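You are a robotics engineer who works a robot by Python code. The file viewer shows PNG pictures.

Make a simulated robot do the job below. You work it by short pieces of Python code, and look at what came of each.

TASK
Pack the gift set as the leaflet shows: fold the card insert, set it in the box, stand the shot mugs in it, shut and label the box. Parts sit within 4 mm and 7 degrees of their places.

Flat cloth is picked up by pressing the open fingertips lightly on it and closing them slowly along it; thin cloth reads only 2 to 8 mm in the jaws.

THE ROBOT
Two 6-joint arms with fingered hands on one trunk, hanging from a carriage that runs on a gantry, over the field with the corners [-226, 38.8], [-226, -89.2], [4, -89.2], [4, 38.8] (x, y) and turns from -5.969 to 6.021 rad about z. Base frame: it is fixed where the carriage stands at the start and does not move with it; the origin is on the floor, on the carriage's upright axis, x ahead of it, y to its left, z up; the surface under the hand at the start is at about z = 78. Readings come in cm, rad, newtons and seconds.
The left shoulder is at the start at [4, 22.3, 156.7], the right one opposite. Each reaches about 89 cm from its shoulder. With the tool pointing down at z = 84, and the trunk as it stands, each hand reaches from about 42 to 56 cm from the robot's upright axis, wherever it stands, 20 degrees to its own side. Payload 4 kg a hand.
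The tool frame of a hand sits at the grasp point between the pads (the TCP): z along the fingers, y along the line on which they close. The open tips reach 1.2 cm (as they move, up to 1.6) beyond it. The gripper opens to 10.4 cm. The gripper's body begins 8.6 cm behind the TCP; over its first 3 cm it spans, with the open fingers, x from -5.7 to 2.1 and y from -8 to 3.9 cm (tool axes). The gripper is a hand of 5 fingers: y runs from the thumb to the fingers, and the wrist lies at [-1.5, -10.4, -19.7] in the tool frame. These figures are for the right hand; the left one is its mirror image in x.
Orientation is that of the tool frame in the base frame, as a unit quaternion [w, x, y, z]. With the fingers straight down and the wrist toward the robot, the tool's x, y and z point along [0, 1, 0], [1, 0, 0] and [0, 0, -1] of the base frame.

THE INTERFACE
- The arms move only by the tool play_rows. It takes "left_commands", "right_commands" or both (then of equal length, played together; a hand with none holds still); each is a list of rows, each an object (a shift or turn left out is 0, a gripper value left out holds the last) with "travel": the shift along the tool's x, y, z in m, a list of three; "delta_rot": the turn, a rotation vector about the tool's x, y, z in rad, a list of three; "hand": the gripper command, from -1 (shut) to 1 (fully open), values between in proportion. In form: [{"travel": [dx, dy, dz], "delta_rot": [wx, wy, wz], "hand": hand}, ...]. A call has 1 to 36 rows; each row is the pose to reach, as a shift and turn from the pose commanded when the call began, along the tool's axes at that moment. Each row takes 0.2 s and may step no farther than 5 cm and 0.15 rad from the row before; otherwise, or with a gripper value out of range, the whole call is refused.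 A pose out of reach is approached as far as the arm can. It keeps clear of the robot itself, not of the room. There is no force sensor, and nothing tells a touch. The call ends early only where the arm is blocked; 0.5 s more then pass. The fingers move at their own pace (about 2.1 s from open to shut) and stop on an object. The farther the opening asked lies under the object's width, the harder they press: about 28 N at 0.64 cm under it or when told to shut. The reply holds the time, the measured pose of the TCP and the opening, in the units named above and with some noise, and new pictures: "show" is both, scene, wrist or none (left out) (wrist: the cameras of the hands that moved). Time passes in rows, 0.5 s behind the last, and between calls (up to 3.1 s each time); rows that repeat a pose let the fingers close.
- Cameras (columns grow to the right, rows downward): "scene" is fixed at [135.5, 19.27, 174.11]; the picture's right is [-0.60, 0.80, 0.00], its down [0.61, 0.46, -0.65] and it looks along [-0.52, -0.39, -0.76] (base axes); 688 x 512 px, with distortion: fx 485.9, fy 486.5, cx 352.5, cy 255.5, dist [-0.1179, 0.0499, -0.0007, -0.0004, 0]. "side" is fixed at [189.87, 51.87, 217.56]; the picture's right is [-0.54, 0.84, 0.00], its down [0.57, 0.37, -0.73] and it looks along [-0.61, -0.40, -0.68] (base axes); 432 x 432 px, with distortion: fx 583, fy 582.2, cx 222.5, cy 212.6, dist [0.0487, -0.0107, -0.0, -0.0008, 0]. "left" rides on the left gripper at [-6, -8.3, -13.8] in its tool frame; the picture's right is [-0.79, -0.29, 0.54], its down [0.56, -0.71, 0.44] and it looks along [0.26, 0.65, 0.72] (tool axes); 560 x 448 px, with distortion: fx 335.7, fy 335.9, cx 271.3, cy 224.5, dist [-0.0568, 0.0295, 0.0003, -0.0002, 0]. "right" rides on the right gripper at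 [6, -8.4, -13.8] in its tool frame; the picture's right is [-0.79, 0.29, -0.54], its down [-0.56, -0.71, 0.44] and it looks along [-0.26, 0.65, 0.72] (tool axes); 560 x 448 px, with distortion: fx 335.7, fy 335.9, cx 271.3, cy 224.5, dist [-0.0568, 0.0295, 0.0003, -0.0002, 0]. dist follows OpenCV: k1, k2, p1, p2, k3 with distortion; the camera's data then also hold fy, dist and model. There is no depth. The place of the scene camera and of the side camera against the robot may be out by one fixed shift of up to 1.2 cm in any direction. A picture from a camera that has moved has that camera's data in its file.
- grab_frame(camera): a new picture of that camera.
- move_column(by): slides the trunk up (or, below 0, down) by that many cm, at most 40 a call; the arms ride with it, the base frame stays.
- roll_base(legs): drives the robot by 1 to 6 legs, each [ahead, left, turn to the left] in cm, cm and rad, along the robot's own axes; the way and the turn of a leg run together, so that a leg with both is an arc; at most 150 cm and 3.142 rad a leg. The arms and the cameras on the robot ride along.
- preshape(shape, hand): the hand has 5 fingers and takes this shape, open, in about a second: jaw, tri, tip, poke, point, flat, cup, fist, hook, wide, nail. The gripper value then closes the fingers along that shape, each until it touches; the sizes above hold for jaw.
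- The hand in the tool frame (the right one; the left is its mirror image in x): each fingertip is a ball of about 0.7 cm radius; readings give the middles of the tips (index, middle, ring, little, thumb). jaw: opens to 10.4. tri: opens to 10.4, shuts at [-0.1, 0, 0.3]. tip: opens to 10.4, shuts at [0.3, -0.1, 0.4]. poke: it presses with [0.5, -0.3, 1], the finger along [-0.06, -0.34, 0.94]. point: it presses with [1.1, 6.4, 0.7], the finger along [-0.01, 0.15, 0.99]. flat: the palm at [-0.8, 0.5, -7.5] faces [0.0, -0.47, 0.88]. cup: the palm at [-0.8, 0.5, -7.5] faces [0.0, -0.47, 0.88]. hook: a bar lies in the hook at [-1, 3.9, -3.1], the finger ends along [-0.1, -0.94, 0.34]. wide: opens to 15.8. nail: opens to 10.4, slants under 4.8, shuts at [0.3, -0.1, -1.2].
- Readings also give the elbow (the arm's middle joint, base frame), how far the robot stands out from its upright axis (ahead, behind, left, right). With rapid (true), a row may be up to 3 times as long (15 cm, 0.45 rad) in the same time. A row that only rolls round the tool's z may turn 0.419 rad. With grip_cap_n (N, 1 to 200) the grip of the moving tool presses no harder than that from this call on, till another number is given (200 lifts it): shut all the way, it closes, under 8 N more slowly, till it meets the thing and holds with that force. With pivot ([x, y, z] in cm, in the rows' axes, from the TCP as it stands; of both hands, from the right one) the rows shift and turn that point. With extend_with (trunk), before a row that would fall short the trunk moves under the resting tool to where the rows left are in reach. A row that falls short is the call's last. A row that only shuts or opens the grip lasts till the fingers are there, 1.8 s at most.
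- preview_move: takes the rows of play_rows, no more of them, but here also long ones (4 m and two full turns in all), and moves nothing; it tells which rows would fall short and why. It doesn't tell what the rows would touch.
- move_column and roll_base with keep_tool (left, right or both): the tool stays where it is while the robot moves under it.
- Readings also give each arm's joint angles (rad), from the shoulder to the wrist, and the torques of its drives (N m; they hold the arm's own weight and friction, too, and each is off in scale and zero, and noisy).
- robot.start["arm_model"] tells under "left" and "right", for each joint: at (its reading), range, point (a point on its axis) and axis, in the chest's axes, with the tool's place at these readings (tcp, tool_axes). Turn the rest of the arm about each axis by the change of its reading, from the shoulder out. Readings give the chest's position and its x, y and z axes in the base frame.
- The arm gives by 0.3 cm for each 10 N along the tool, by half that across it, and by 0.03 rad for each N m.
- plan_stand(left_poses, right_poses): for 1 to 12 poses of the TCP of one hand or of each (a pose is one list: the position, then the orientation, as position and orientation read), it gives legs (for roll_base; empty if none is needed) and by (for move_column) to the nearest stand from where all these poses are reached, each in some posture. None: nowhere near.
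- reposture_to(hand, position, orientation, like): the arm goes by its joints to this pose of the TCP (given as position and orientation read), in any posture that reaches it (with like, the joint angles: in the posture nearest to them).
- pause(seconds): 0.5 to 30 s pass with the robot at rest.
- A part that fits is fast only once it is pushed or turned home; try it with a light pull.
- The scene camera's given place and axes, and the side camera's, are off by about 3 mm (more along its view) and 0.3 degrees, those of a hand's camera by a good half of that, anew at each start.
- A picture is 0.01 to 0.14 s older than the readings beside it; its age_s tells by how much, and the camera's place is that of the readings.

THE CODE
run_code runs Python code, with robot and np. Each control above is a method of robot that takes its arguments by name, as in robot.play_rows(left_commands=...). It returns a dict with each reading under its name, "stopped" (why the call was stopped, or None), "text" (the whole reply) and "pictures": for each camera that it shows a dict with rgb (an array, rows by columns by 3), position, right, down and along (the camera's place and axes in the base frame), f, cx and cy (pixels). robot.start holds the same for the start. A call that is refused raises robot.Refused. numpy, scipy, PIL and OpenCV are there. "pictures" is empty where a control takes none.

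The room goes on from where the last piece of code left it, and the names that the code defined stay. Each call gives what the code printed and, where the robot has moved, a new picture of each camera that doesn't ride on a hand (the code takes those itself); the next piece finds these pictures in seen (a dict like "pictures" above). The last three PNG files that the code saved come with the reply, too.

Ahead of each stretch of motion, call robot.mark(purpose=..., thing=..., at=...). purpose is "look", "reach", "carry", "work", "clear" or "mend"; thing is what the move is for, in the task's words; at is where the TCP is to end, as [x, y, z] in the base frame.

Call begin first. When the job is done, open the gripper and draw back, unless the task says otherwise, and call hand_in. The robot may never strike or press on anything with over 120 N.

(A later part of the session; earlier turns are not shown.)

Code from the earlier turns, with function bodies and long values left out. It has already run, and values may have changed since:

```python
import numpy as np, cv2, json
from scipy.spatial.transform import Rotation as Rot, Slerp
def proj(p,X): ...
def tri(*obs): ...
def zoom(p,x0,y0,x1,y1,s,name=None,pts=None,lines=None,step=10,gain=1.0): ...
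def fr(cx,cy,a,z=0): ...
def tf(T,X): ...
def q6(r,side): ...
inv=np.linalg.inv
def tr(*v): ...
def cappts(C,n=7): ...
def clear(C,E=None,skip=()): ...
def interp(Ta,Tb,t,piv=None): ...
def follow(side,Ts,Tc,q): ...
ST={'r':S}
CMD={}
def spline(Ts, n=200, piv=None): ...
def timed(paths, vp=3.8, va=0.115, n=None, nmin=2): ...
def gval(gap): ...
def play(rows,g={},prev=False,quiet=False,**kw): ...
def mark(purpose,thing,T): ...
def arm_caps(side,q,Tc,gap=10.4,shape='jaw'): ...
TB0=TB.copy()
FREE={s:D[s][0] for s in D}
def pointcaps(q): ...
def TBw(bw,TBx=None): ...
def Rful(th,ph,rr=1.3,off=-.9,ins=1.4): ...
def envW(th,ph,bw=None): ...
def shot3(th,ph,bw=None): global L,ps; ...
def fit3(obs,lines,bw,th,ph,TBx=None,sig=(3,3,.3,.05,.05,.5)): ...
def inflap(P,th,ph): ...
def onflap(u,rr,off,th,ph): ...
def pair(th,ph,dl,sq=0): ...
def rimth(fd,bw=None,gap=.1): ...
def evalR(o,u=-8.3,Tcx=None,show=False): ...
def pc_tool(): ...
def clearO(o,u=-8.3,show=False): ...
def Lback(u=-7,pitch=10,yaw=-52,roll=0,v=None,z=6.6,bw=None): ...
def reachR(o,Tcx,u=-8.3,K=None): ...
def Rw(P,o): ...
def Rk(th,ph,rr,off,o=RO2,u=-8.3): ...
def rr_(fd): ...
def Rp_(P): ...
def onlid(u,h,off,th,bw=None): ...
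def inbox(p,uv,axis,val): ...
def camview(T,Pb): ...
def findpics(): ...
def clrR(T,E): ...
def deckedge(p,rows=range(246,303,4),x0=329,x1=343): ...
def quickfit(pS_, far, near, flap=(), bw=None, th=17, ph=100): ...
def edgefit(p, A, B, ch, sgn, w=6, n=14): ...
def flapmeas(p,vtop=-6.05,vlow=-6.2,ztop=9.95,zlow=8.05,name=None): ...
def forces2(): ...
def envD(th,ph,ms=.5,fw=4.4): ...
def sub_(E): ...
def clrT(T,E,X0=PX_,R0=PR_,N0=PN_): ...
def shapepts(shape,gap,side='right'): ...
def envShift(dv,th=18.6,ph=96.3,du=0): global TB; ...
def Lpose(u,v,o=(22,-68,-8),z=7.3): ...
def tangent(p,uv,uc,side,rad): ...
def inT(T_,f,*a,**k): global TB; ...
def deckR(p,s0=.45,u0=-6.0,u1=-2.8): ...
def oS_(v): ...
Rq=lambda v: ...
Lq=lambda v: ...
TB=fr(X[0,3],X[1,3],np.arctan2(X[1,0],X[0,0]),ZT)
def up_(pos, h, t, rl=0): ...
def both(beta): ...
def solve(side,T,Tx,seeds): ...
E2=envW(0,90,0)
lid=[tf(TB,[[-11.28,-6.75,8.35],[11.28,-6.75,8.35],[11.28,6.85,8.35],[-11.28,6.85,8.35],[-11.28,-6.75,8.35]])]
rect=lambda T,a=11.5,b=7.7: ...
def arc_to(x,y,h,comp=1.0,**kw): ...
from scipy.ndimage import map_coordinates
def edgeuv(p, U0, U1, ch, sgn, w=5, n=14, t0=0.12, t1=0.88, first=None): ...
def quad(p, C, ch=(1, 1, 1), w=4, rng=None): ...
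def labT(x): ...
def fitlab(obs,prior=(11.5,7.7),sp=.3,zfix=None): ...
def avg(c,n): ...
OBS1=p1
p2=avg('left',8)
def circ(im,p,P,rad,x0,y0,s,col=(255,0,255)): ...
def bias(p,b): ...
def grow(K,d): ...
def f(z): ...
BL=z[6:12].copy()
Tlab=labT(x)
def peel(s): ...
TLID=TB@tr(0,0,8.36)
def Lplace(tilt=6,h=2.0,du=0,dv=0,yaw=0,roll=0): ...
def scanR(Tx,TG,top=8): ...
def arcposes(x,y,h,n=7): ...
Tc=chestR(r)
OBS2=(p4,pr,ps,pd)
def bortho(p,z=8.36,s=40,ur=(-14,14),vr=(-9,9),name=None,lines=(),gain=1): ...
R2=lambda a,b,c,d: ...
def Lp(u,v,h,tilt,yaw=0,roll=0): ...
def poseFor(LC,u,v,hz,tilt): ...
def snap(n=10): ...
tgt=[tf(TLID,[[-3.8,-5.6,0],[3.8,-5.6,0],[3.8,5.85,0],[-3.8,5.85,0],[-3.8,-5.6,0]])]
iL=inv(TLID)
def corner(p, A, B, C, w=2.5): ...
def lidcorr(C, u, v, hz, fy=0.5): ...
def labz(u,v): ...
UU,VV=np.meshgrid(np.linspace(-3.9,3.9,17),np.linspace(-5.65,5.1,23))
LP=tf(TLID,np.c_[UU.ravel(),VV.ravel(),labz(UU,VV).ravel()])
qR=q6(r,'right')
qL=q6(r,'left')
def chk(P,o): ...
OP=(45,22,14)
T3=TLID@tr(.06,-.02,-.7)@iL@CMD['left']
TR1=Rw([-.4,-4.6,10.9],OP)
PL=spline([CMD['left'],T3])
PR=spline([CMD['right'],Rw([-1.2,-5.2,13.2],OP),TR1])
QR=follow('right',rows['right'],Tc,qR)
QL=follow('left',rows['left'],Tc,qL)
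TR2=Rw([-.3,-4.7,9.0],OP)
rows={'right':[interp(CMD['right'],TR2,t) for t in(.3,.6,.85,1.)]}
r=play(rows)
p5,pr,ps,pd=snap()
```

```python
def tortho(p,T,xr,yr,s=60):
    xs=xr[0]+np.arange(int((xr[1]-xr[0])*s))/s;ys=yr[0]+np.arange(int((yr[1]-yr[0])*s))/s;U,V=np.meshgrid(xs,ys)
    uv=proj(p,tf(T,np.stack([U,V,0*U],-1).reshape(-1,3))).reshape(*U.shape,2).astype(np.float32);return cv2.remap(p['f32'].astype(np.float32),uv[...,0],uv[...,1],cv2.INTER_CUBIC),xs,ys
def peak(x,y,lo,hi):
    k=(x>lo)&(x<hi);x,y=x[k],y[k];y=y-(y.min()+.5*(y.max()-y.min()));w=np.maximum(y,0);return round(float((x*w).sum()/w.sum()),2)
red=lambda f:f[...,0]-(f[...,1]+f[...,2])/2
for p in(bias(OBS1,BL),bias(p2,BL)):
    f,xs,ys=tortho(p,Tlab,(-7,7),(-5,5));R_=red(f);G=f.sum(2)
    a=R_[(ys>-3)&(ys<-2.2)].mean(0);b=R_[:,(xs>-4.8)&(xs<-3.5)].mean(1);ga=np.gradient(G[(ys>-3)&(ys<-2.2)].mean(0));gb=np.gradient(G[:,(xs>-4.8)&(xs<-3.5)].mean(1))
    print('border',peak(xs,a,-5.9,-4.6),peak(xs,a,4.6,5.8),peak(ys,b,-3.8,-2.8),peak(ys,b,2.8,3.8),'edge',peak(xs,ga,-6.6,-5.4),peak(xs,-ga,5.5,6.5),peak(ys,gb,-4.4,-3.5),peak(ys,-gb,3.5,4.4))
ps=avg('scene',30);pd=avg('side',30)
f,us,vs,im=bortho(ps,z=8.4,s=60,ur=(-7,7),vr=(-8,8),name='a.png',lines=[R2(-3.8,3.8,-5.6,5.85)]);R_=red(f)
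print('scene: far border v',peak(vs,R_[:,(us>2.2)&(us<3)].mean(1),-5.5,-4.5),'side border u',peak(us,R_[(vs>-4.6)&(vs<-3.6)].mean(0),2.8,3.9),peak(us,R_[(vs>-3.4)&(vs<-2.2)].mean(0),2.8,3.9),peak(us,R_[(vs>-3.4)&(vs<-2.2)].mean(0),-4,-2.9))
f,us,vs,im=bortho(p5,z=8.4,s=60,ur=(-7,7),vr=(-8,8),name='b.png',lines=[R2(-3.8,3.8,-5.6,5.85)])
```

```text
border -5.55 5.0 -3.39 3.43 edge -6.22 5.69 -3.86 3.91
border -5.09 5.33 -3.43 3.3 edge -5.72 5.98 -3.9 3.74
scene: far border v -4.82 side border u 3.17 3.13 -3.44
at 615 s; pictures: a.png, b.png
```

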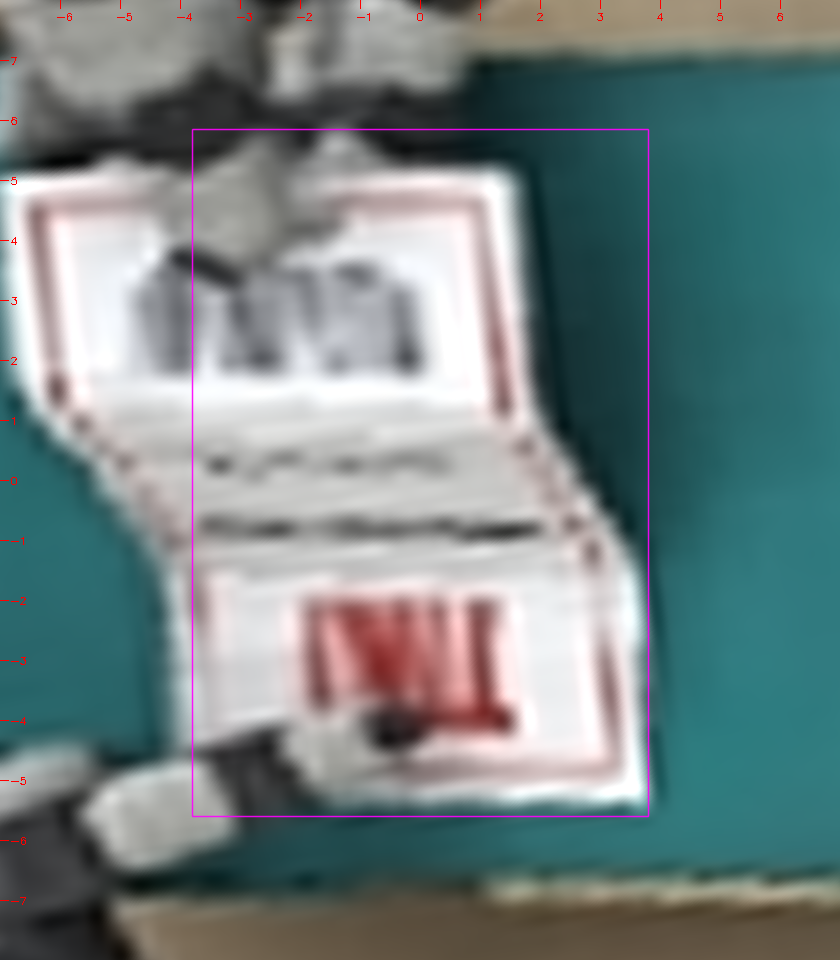

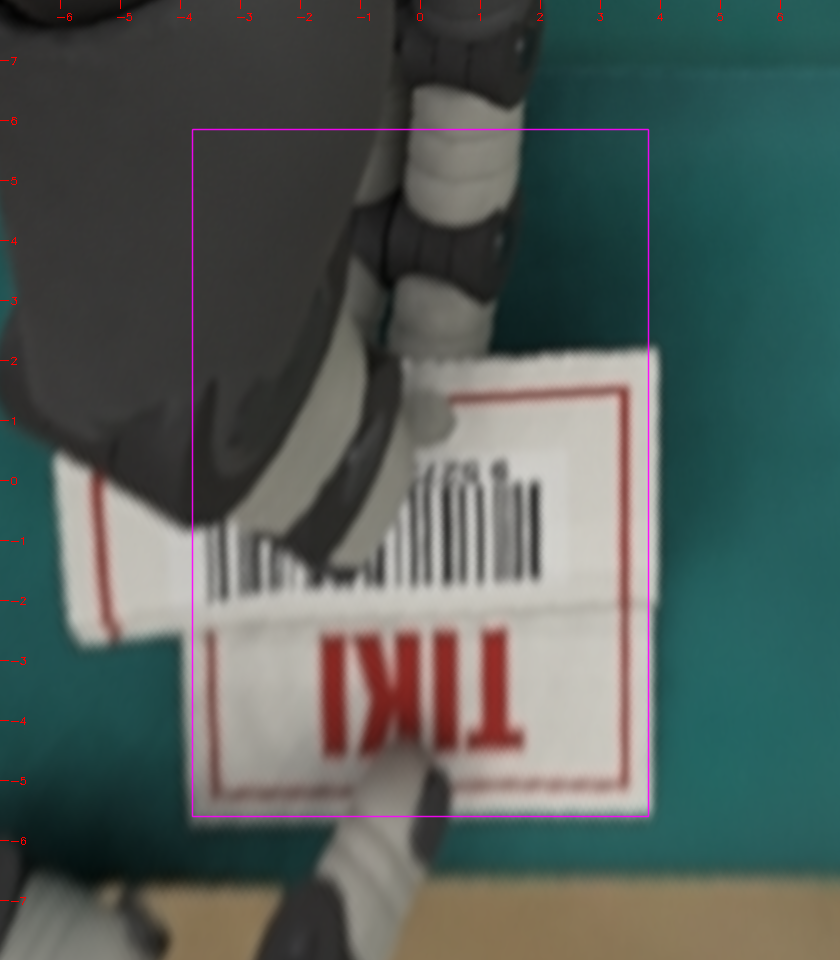

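```python
D=TLID@tr(0,-.28,0)@iL;T4=D@CMD['left'];TR3=D@CMD['right'];mark('carry','label',T4)
r=play({'left':[interp(CMD['left'],T4,t) for t in(.5,1)],'right':[interp(CMD['right'],TR3,t) for t in(.5,1)]});print('reach' in r['text']);forces2()
p5,pr,ps,pd=snap(24)
f,us,vs,im=bortho(ps,z=8.4,s=60,ur=(-7,7),vr=(-8,8),name='a.png',lines=[R2(-3.8,3.8,-5.6,5.85)]);R_=red(f)
print('scene: far border v',peak(vs,R_[:,(us>2.2)&(us<3)].mean(1),-5.6,-4.6),'side border u',peak(us,R_[(vs>-4.6)&(vs<-3.6)].mean(0),2.8,3.9),peak(us,R_[(vs>-3.4)&(vs<-2.2)].mean(0),2.8,3.9),peak(us,R_[(vs>-3.4)&(vs<-2.2)].mean(0),-4,-2.9))
f,us,vs,im=bortho(p5,z=8.4,s=60,ur=(-7,7),vr=(-8,8),name='b.png',lines=[R2(-3.8,3.8,-5.6,5.85)]);zoom(pr,0,60,340,340,3.4,'c.png',lines=tgt+lid,step=20);
```

```text
t 615.7 stopped None base [3.12, -28.41, -0.002] chest [3.14, -28.21, 124.72]
left [74.6, -19.3, 89.71] [0.239, -0.151, 0.753, -0.594] gap 0.0 q [ 0.66 -0.12  1.22  0.43 -1.32  2.11]
right [74.89, -31.5, 84.67] [-0.04, 0.395, 0.891, 0.221] gap 9.63 q [ 0.85 -0.13  0.76  0.81 -0.98 -0.82]
left meas-cmd [-0.11  0.06  0.21] [ 0.47 -0.05 -0.1 ]
right meas-cmd [-0.09  0.28  0.14] [ 0.12  0.21 -0.03]
False
left [[-0.79, 3.8, 11.0], [-2.42, 4.02, 11.1]] right [-0.21 -4.69  9.08] [1.06, 6.31, 0.04] [1.73, 3.06, -2.66]
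left dt [-0.78 -1.53 -0.56  0.03 -0.14  0.07] F on thing (box axes) [ 0.2 -1.5 -1.8]
right dt [-0.13  0.92 -0.26  0.09 -0.   -0.06] F on thing (box axes) [-0.5 -0.1  0.3]
scene: far border v -4.88 side border u 3.22 3.2 -3.41
at 616 s; pictures: scene, side, a.png, b.png, c.png
```

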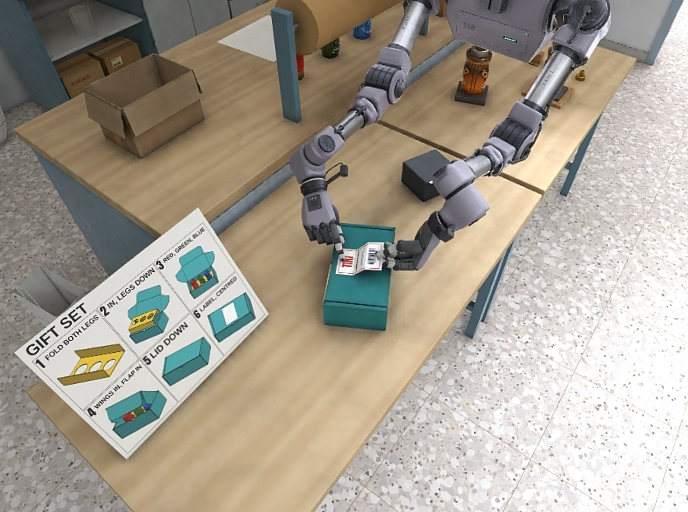

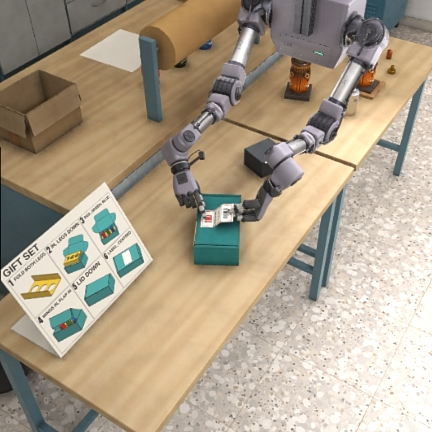

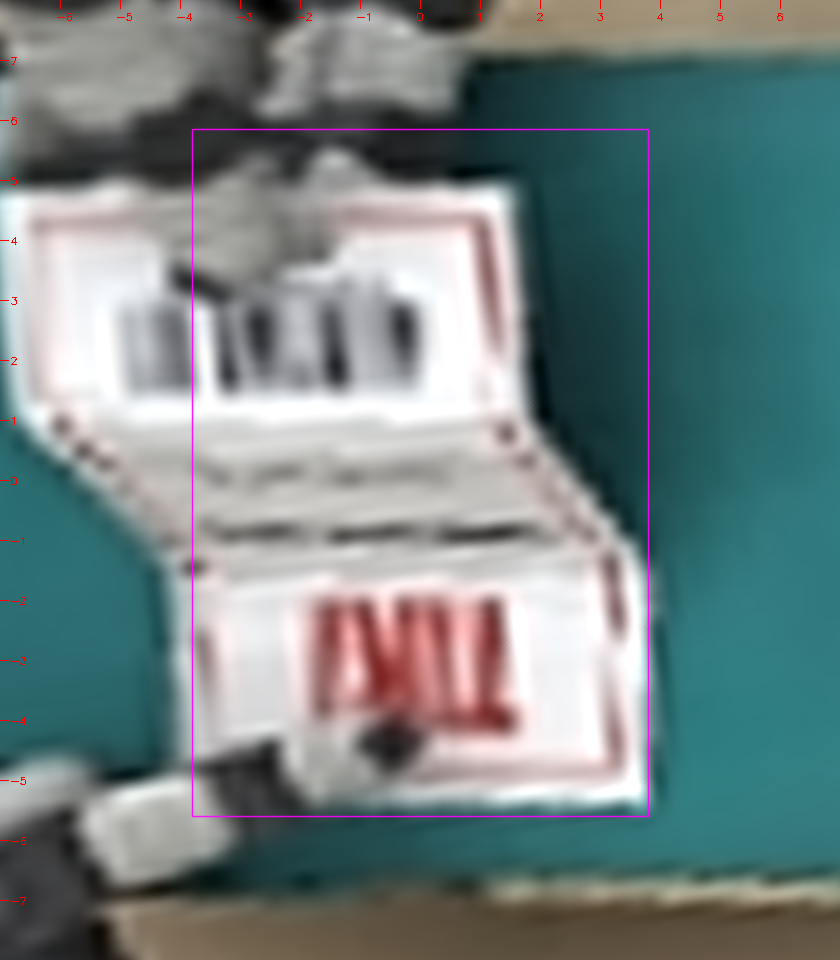

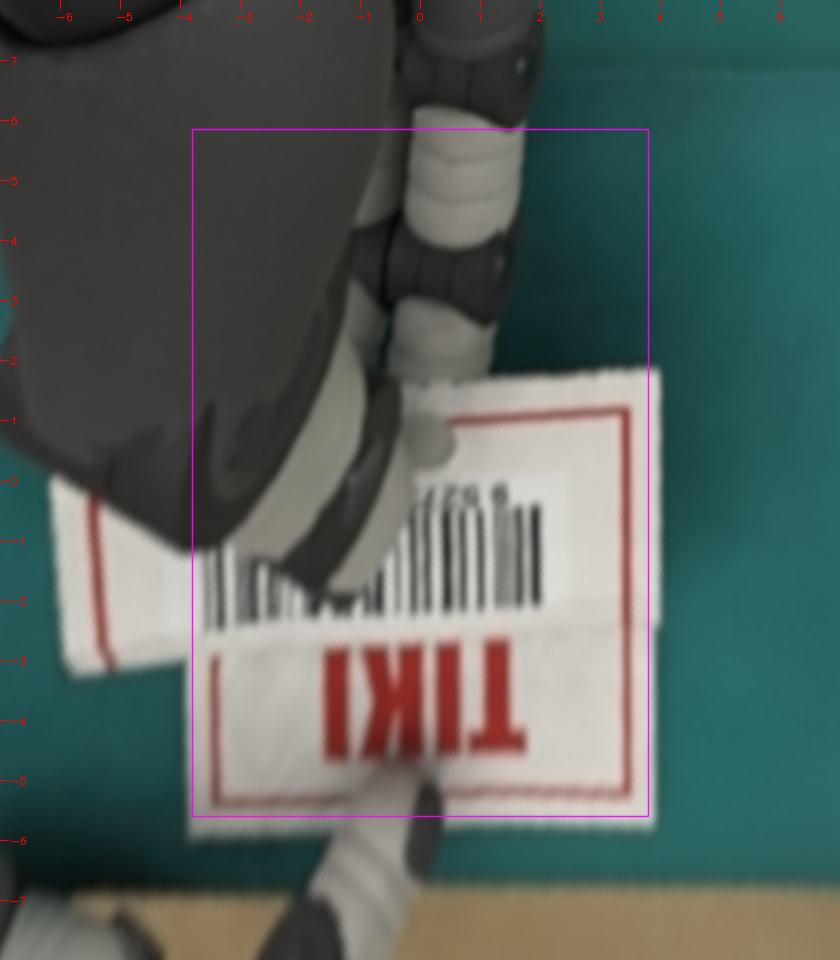

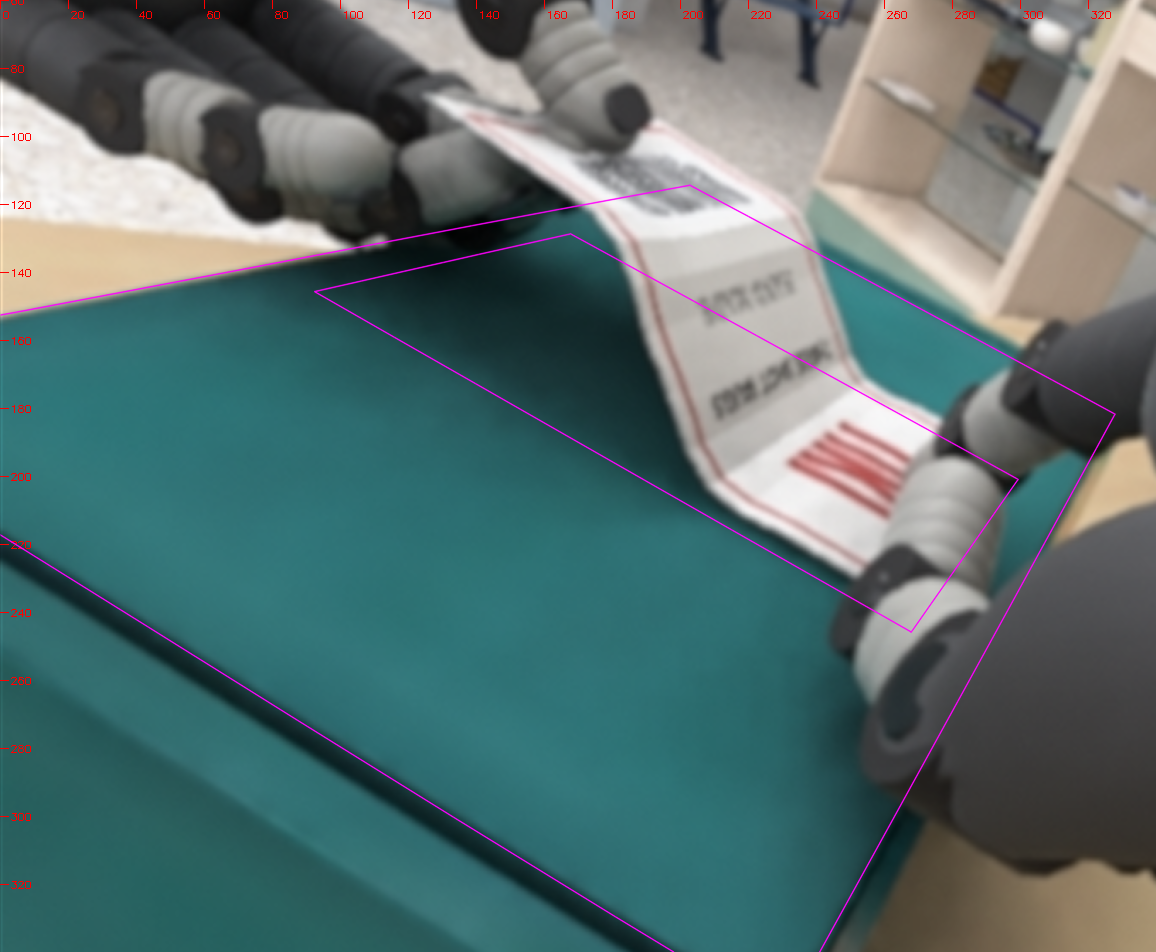

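```python
L0=CMD['left'].copy();sh=lambda T,du,dv,dz:TLID@tr(du,dv,dz)@iL@T
Ls=[sh(L0,0,.3,.1),sh(L0,0,.35,.35),sh(L0,0,.4,.5),sh(L0,0,.9,.55),sh(L0,0,1.8,.6),sh(L0,0,2.8,.65),sh(L0,0,3.6,.7)]
gs=[gval(1.2)]*7;QL=follow('left',Ls,Tc,q6(ST['r'],'left'));print([clear(arm_caps('left',q,Tc,1.2,'jaw'),E2)[0] for q in QL])
TR4=sh(CMD['right'],0,.1,-.15)
mark('clear','label',Ls[-1])
r=play({'left':Ls,'right':[interp(CMD['right'],TR4,min(1,t/2)) for t in range(1,8)]},g={'left':gs});print('reach' in r['text'],r['left_fingertips']);forces2()
p5,pr,ps,pd=snap(24)
f,us,vs,im=bortho(ps,z=8.4,s=60,ur=(-7,7),vr=(-8,9),name='a.png',lines=[R2(-3.8,3.8,-5.6,5.85)])
zoom(p5,150,130,450,400,4,'b.png',lines=tgt+lid,step=20);zoom(pr,0,60,340,340,3.4,'c.png',lines=tgt+lid,step=20);
```

```text
[(0.1, 'f2', 'lid'), (0.3, 'f2', 'lid'), (0.5, 'f2', 'lid'), (0.7, 'f2', 'back'), (0.9, 'f2', 'lid'), (1.1, 'f2', 'lid'), (1.4, 'f2', 'back')]
t 617.6 stopped None base [3.12, -28.41, -0.002] chest [3.16, -28.23, 124.72]
left [72.9, -16.16, 90.35] [0.238, -0.151, 0.752, -0.596] gap 1.47 q [ 0.6  -0.05  1.35  0.49 -1.4   2.12]
right [74.93, -31.43, 84.55] [-0.04, 0.395, 0.891, 0.221] gap 9.63 q [ 0.85 -0.13  0.75  0.81 -0.98 -0.82]
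left meas-cmd [-0.01  0.08  0.15] [ 0.21 -0.03 -0.21]
right meas-cmd [-0.    0.27  0.17] [ 0.12  0.21 -0.03]
False [[-0.69, 1.6, 0.43], [0.99, 1.44, 0.36], [2.63, 1.34, -0.02], [4.59, 1.45, -1.22], [0.01, -1.3, 0.32]]
left [[-0.52, 7.52, 10.62], [-2.18, 7.84, 10.49]] right [-0.14 -4.65  8.96] [1.06, 6.31, 0.04] [1.73, 3.06, -2.66]
left dt [-1.58  0.18 -0.22 -0.08 -0.3  -0.01] F on thing (box axes) [-0.8  0.8 -0.8]
right dt [-0.24  0.09  0.4  -0.   -0.01 -0.03] F on thing (box axes) [-0.6 -0.2  0.5]
at 618 s; pictures: scene, side, a.png, b.png, c.png
```

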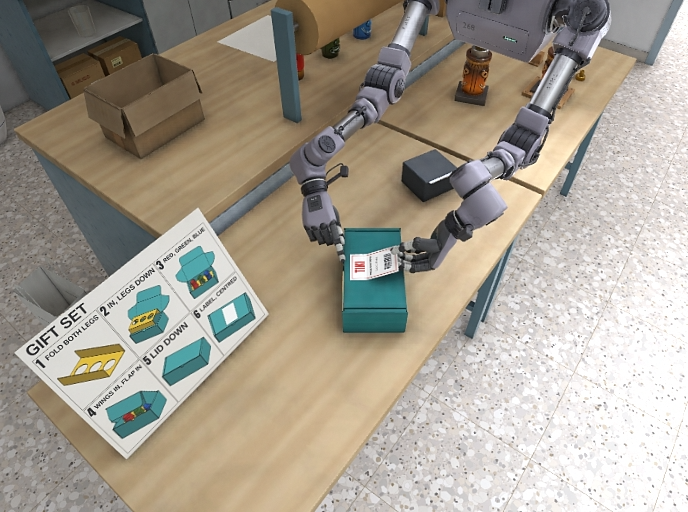

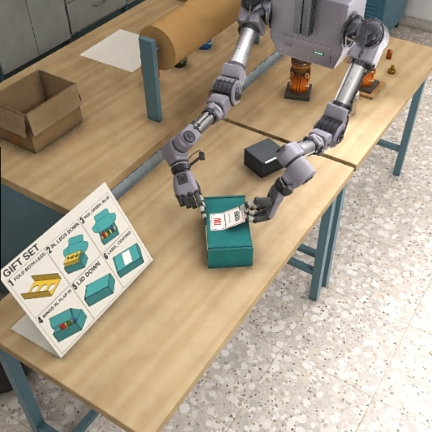

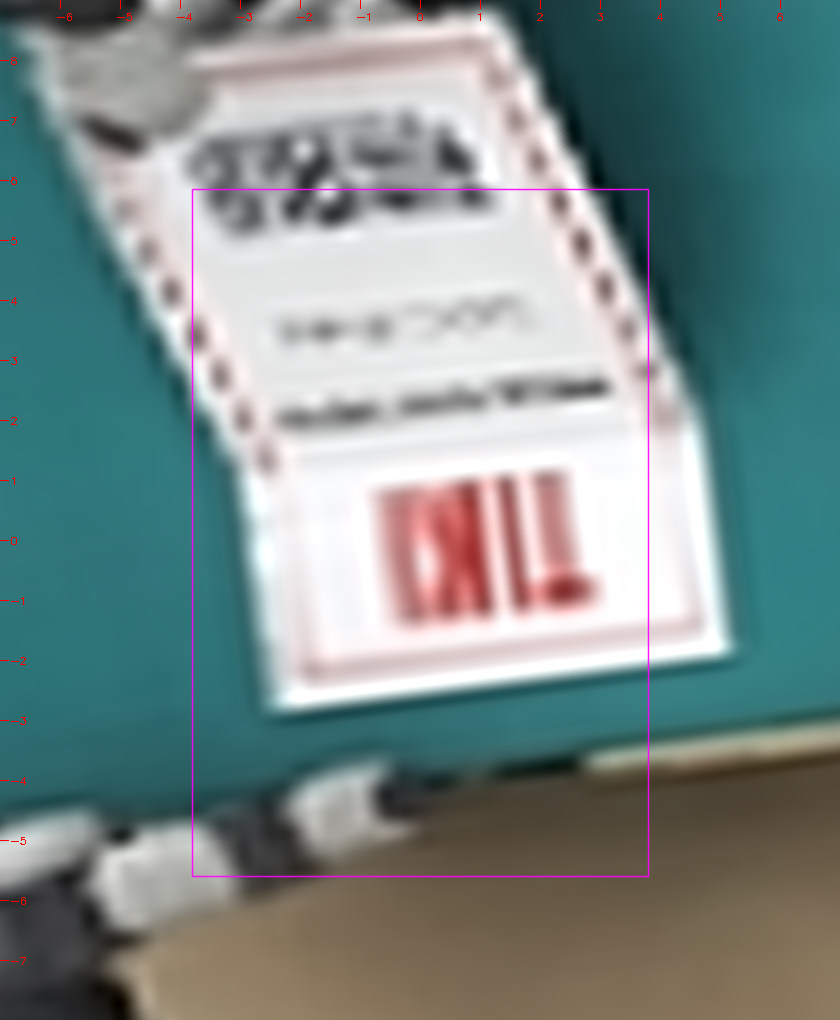

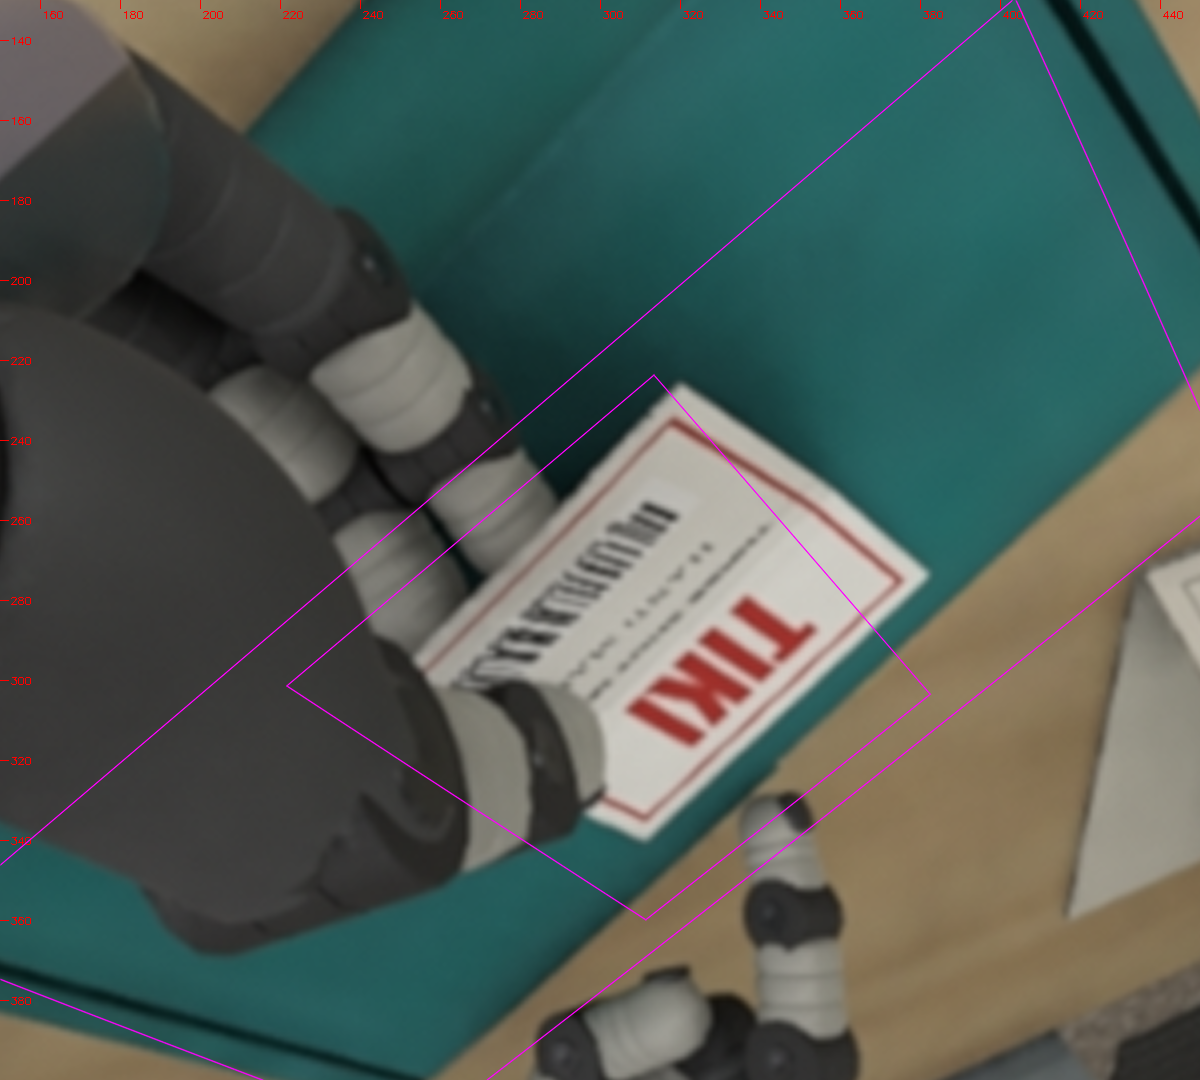

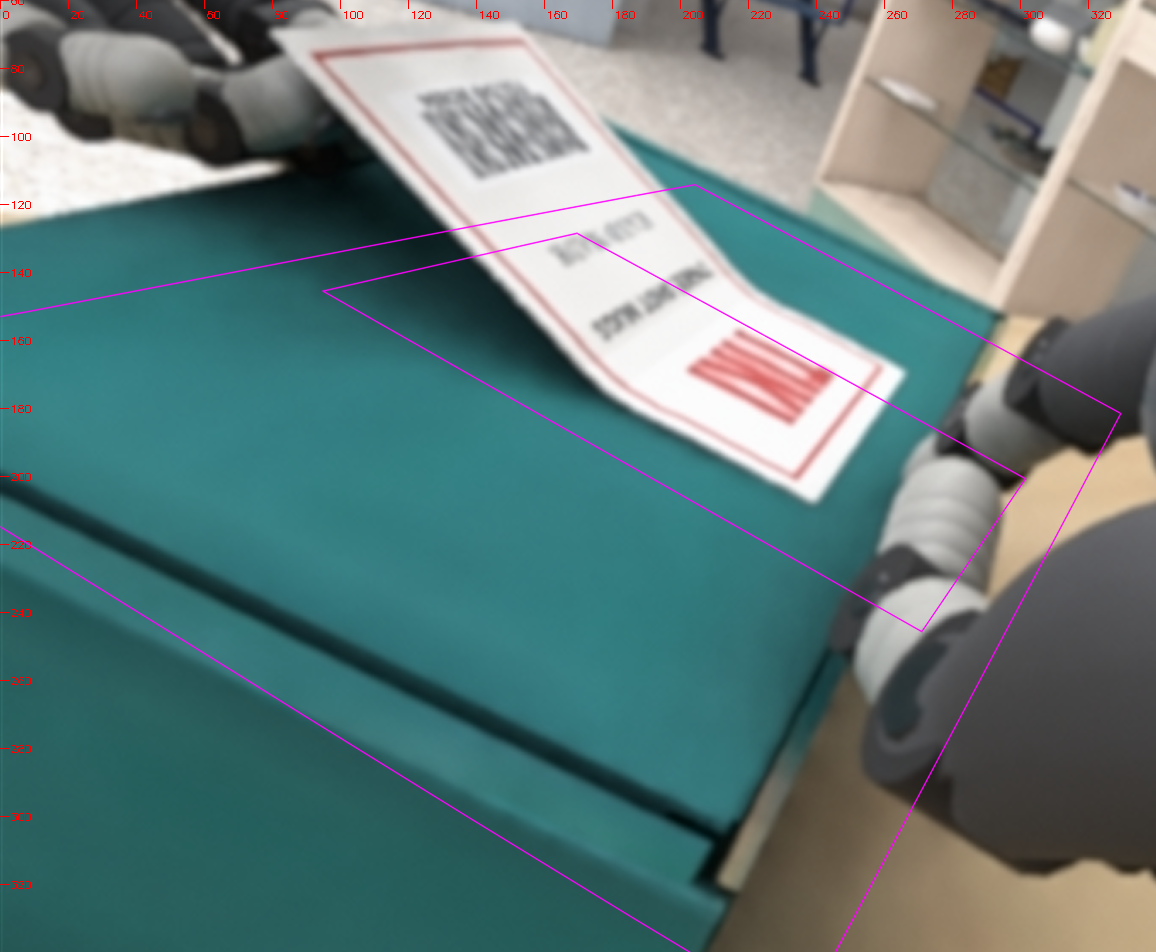

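```python
print(TB0[:3,3],np.degrees(np.arctan2(TB0[1,0],TB0[0,0])))
ps=avg('scene',30);pd=avg('side',30)
zoom(ps,325,215,425,345,8,'a.png');zoom(pr,0,0,560,448,2,'b.png',step=50);zoom(p5,0,0,560,448,2,'c.png',step=50);
```

```text
[ 79.8  -23.25  78.1 ] 39.64867942305296
at 618 s; pictures: a.png, b.png, c.png
```

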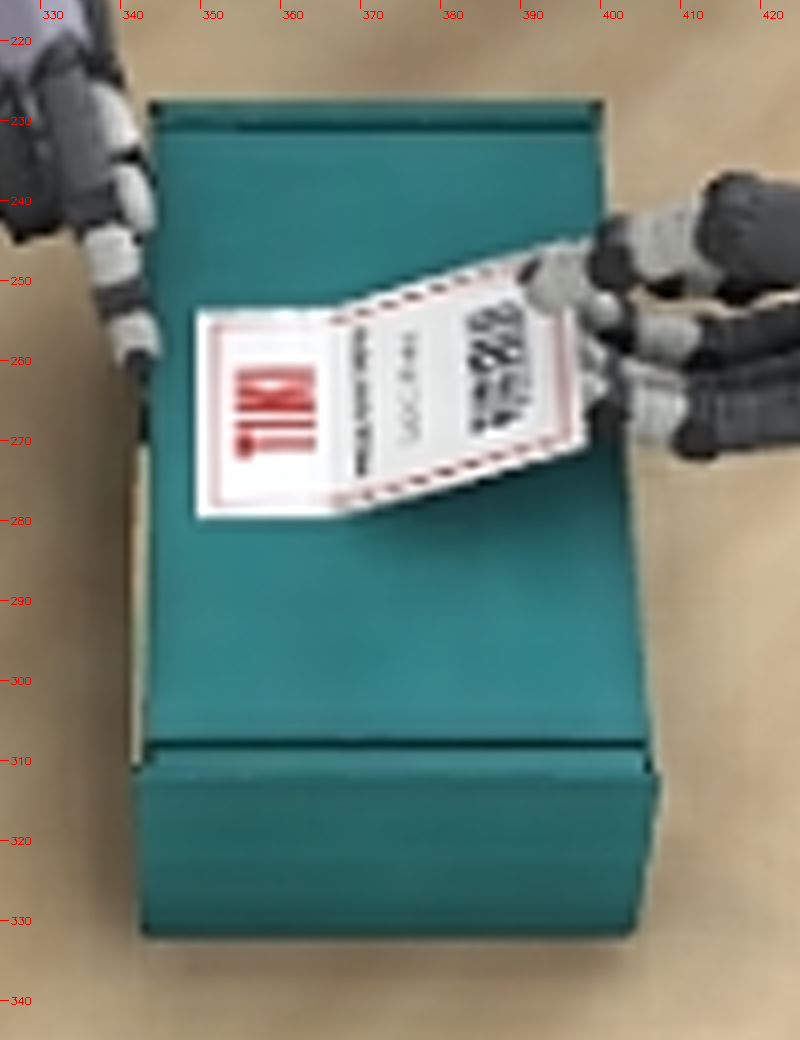

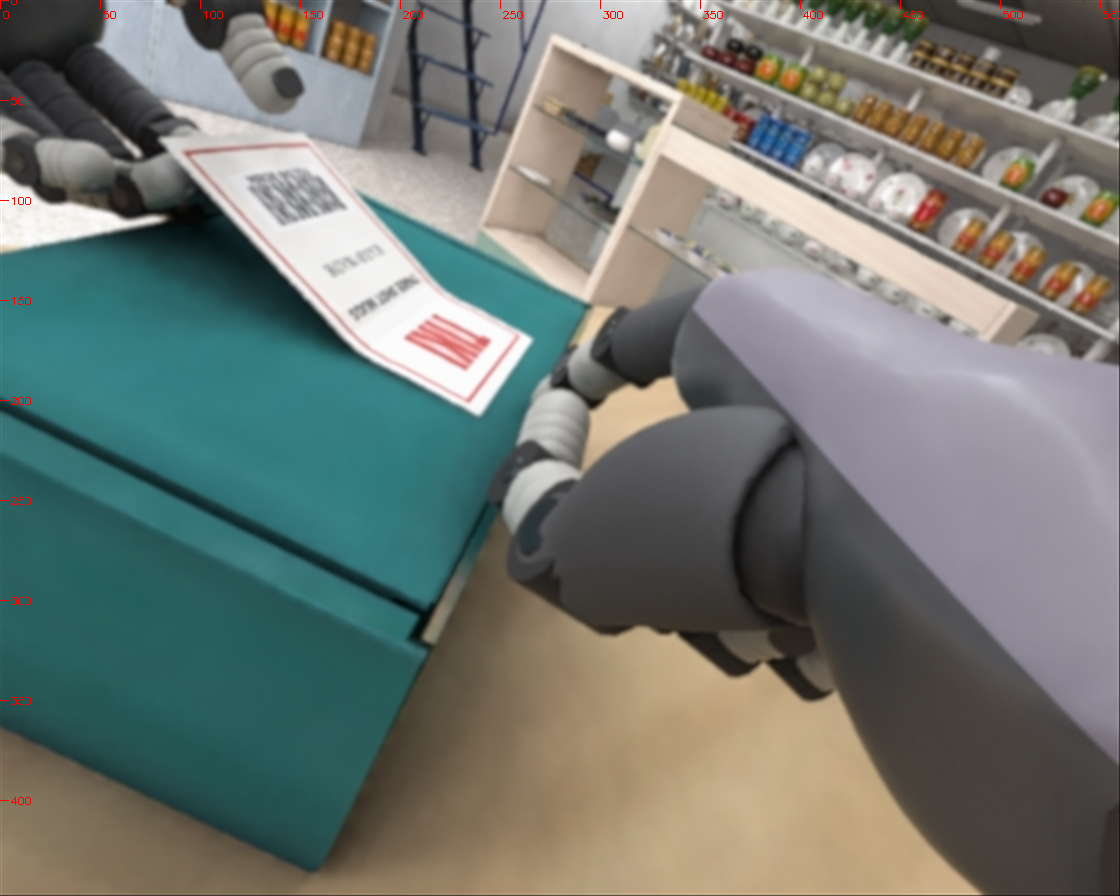

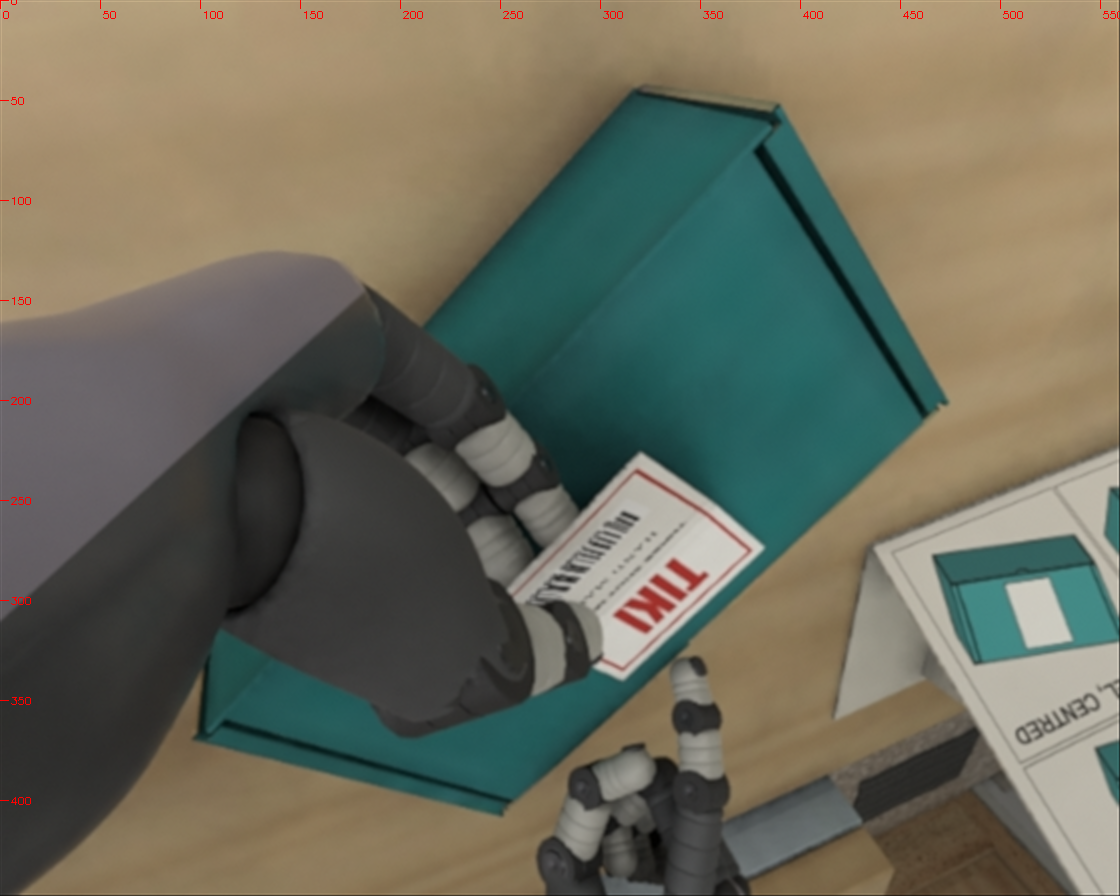

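```python
TBold=TB.copy();psold=OBS2[2]
from scipy.optimize import minimize
TBsave=TB.copy();f0,us,vs,_=bortho(psold,z=8.4,s=12,ur=(-14,13),vr=(-8,8.5));U,V=np.meshgrid(us,vs);g0=f0[...,0]*1.0+f0[...,1]*.5
mask=(np.abs(U)>7.5)&~((U<-9)&(V<-7.2))
g=ps['f32'][...,0]+ps['f32'][...,1]*.5
def cost(x):
    T=TBold@fr(x[0],x[1],np.radians(x[2]),0);uv=proj(ps,tf(T,np.c_[U[mask],V[mask],np.full(mask.sum(),8.4)]));a=map_coordinates(g,uv[:,::-1].T,order=1);return np.mean(np.minimum(np.abs(a-g0[mask]),40))
f=minimize(cost,[.7,3.1,7],method='Nelder-Mead',options=dict(initial_simplex=np.array([[.7,3.1,7],[1.1,3.1,7],[.7,3.5,7],[.7,3.1,8]])));print(f.x,f.fun)
TB=TBold@fr(f.x[0],f.x[1],np.radians(f.x[2]),0);TLID=TB@tr(0,0,8.36);iL=inv(TLID);E2=envW(0,90,0);ENV=E2
print('TB',TB[:2,3],np.degrees(np.arctan2(TB[1,0],TB[0,0])),'from start',TB[:2,3]-TB0[:2,3],np.linalg.norm(TB[:2,3]-TB0[:2,3]))
ln=[R2(-11.28,11.28,-6.6,7.0),R2(-3.8,3.8,-5.55,5.9)]
for p,n in((ps,'a.png'),(pr,'b.png'),(p5,'c.png')):bortho(p,name=n,lines=ln,gain=1.3)
```

```text
[0.8  2.76 6.96] 10.482907109433947
TB [ 75.87 -20.07] 36.965892199869565 from start [-3.93  3.18] 5.051328772499366
at 618 s; pictures: a.png, b.png, c.png
```

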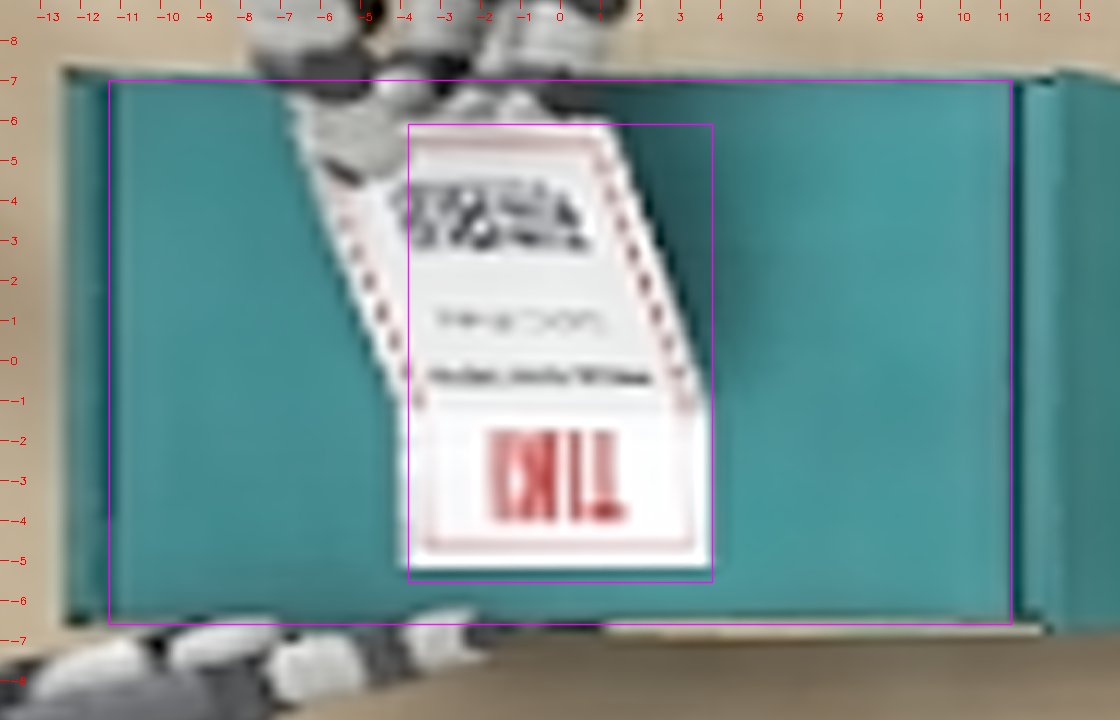

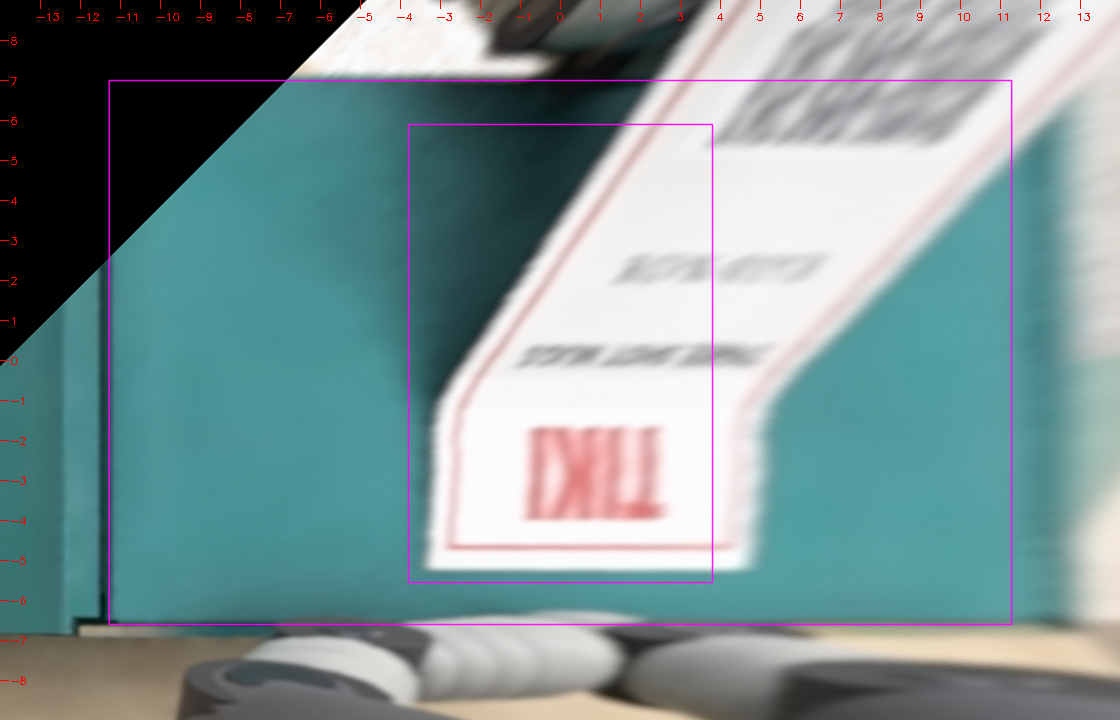

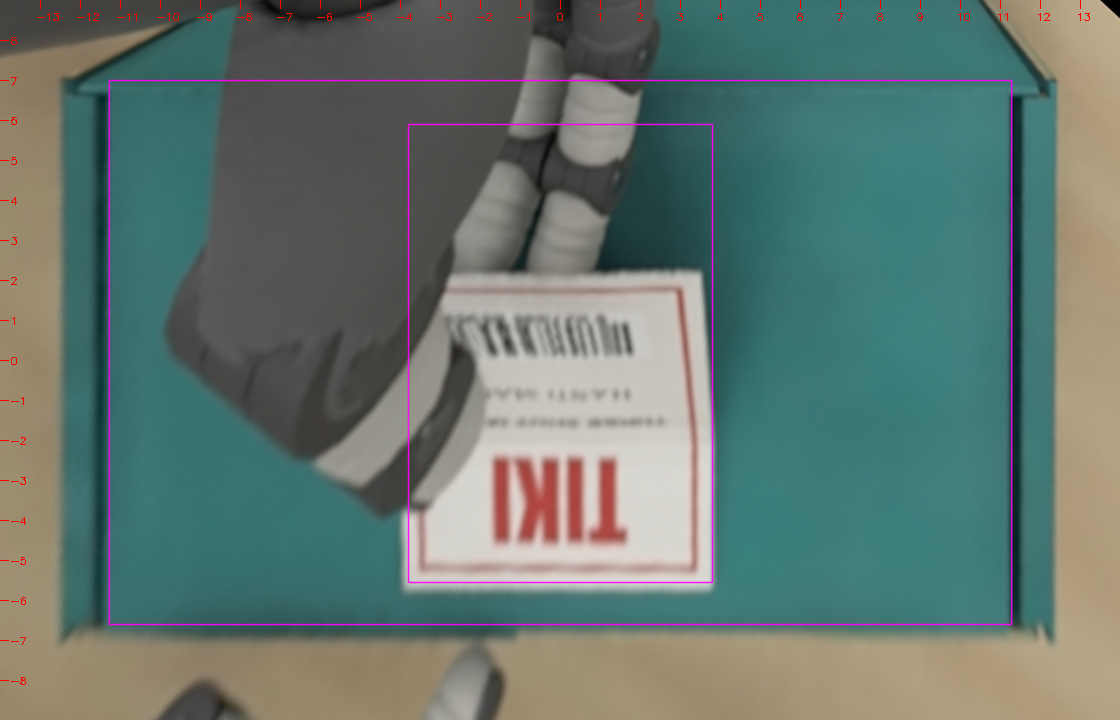

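```python
iB=inv(TB)
O={'farR':[(ps,corner(ps,(349.6,264),(349.4,279.9),(364,279.8))),(pr,corner(pr,(248,196),(266,169),(235,152))),(p5,corner(p5,(362,256),(382.5,273.5),(345,308)))],
 'farL':[(ps,corner(ps,(349.5,270),(349.6,253.6),(364,253.6))),(pr,corner(pr,(258,181),(240,208),(195,185))),(p5,corner(p5,(299,334.5),(311.5,340),(345,308)))]}
for k,o in O.items():
    X,e=tri(*o);print(k,tf(iB,X).round(2),e,[tf(iB,tri(o[i],o[j])[0]).round(2) for i,j in((0,1),(0,2),(1,2))])
zoom(pr,150,220,270,340,8,'a.png',step=10);zoom(p5,220,380,290,420,12,'b.png',step=10);zoom(p5,440,180,490,225,16,'c.png',step=10);
```

```text
farR [ 3.89 -5.24  8.66] [array([-0.4, -0.3]), array([-0.8, -0.3]), array([ 0.1, -0.9])] [array([ 3.96, -5.22,  8.65]), array([ 3.9 , -5.18,  8.69]), array([ 3.84, -5.3 ,  8.68])]
farL [-3.74 -5.24  8.63] [array([-0.3, -0.1]), array([-0.1, -0.8]), array([-0.5, -0.6])] [array([-3.74, -5.23,  8.59]), array([-3.67, -5.19,  8.72]), array([-3.76, -5.29,  8.63])]
at 618 s; pictures: a.png, b.png, c.png
```

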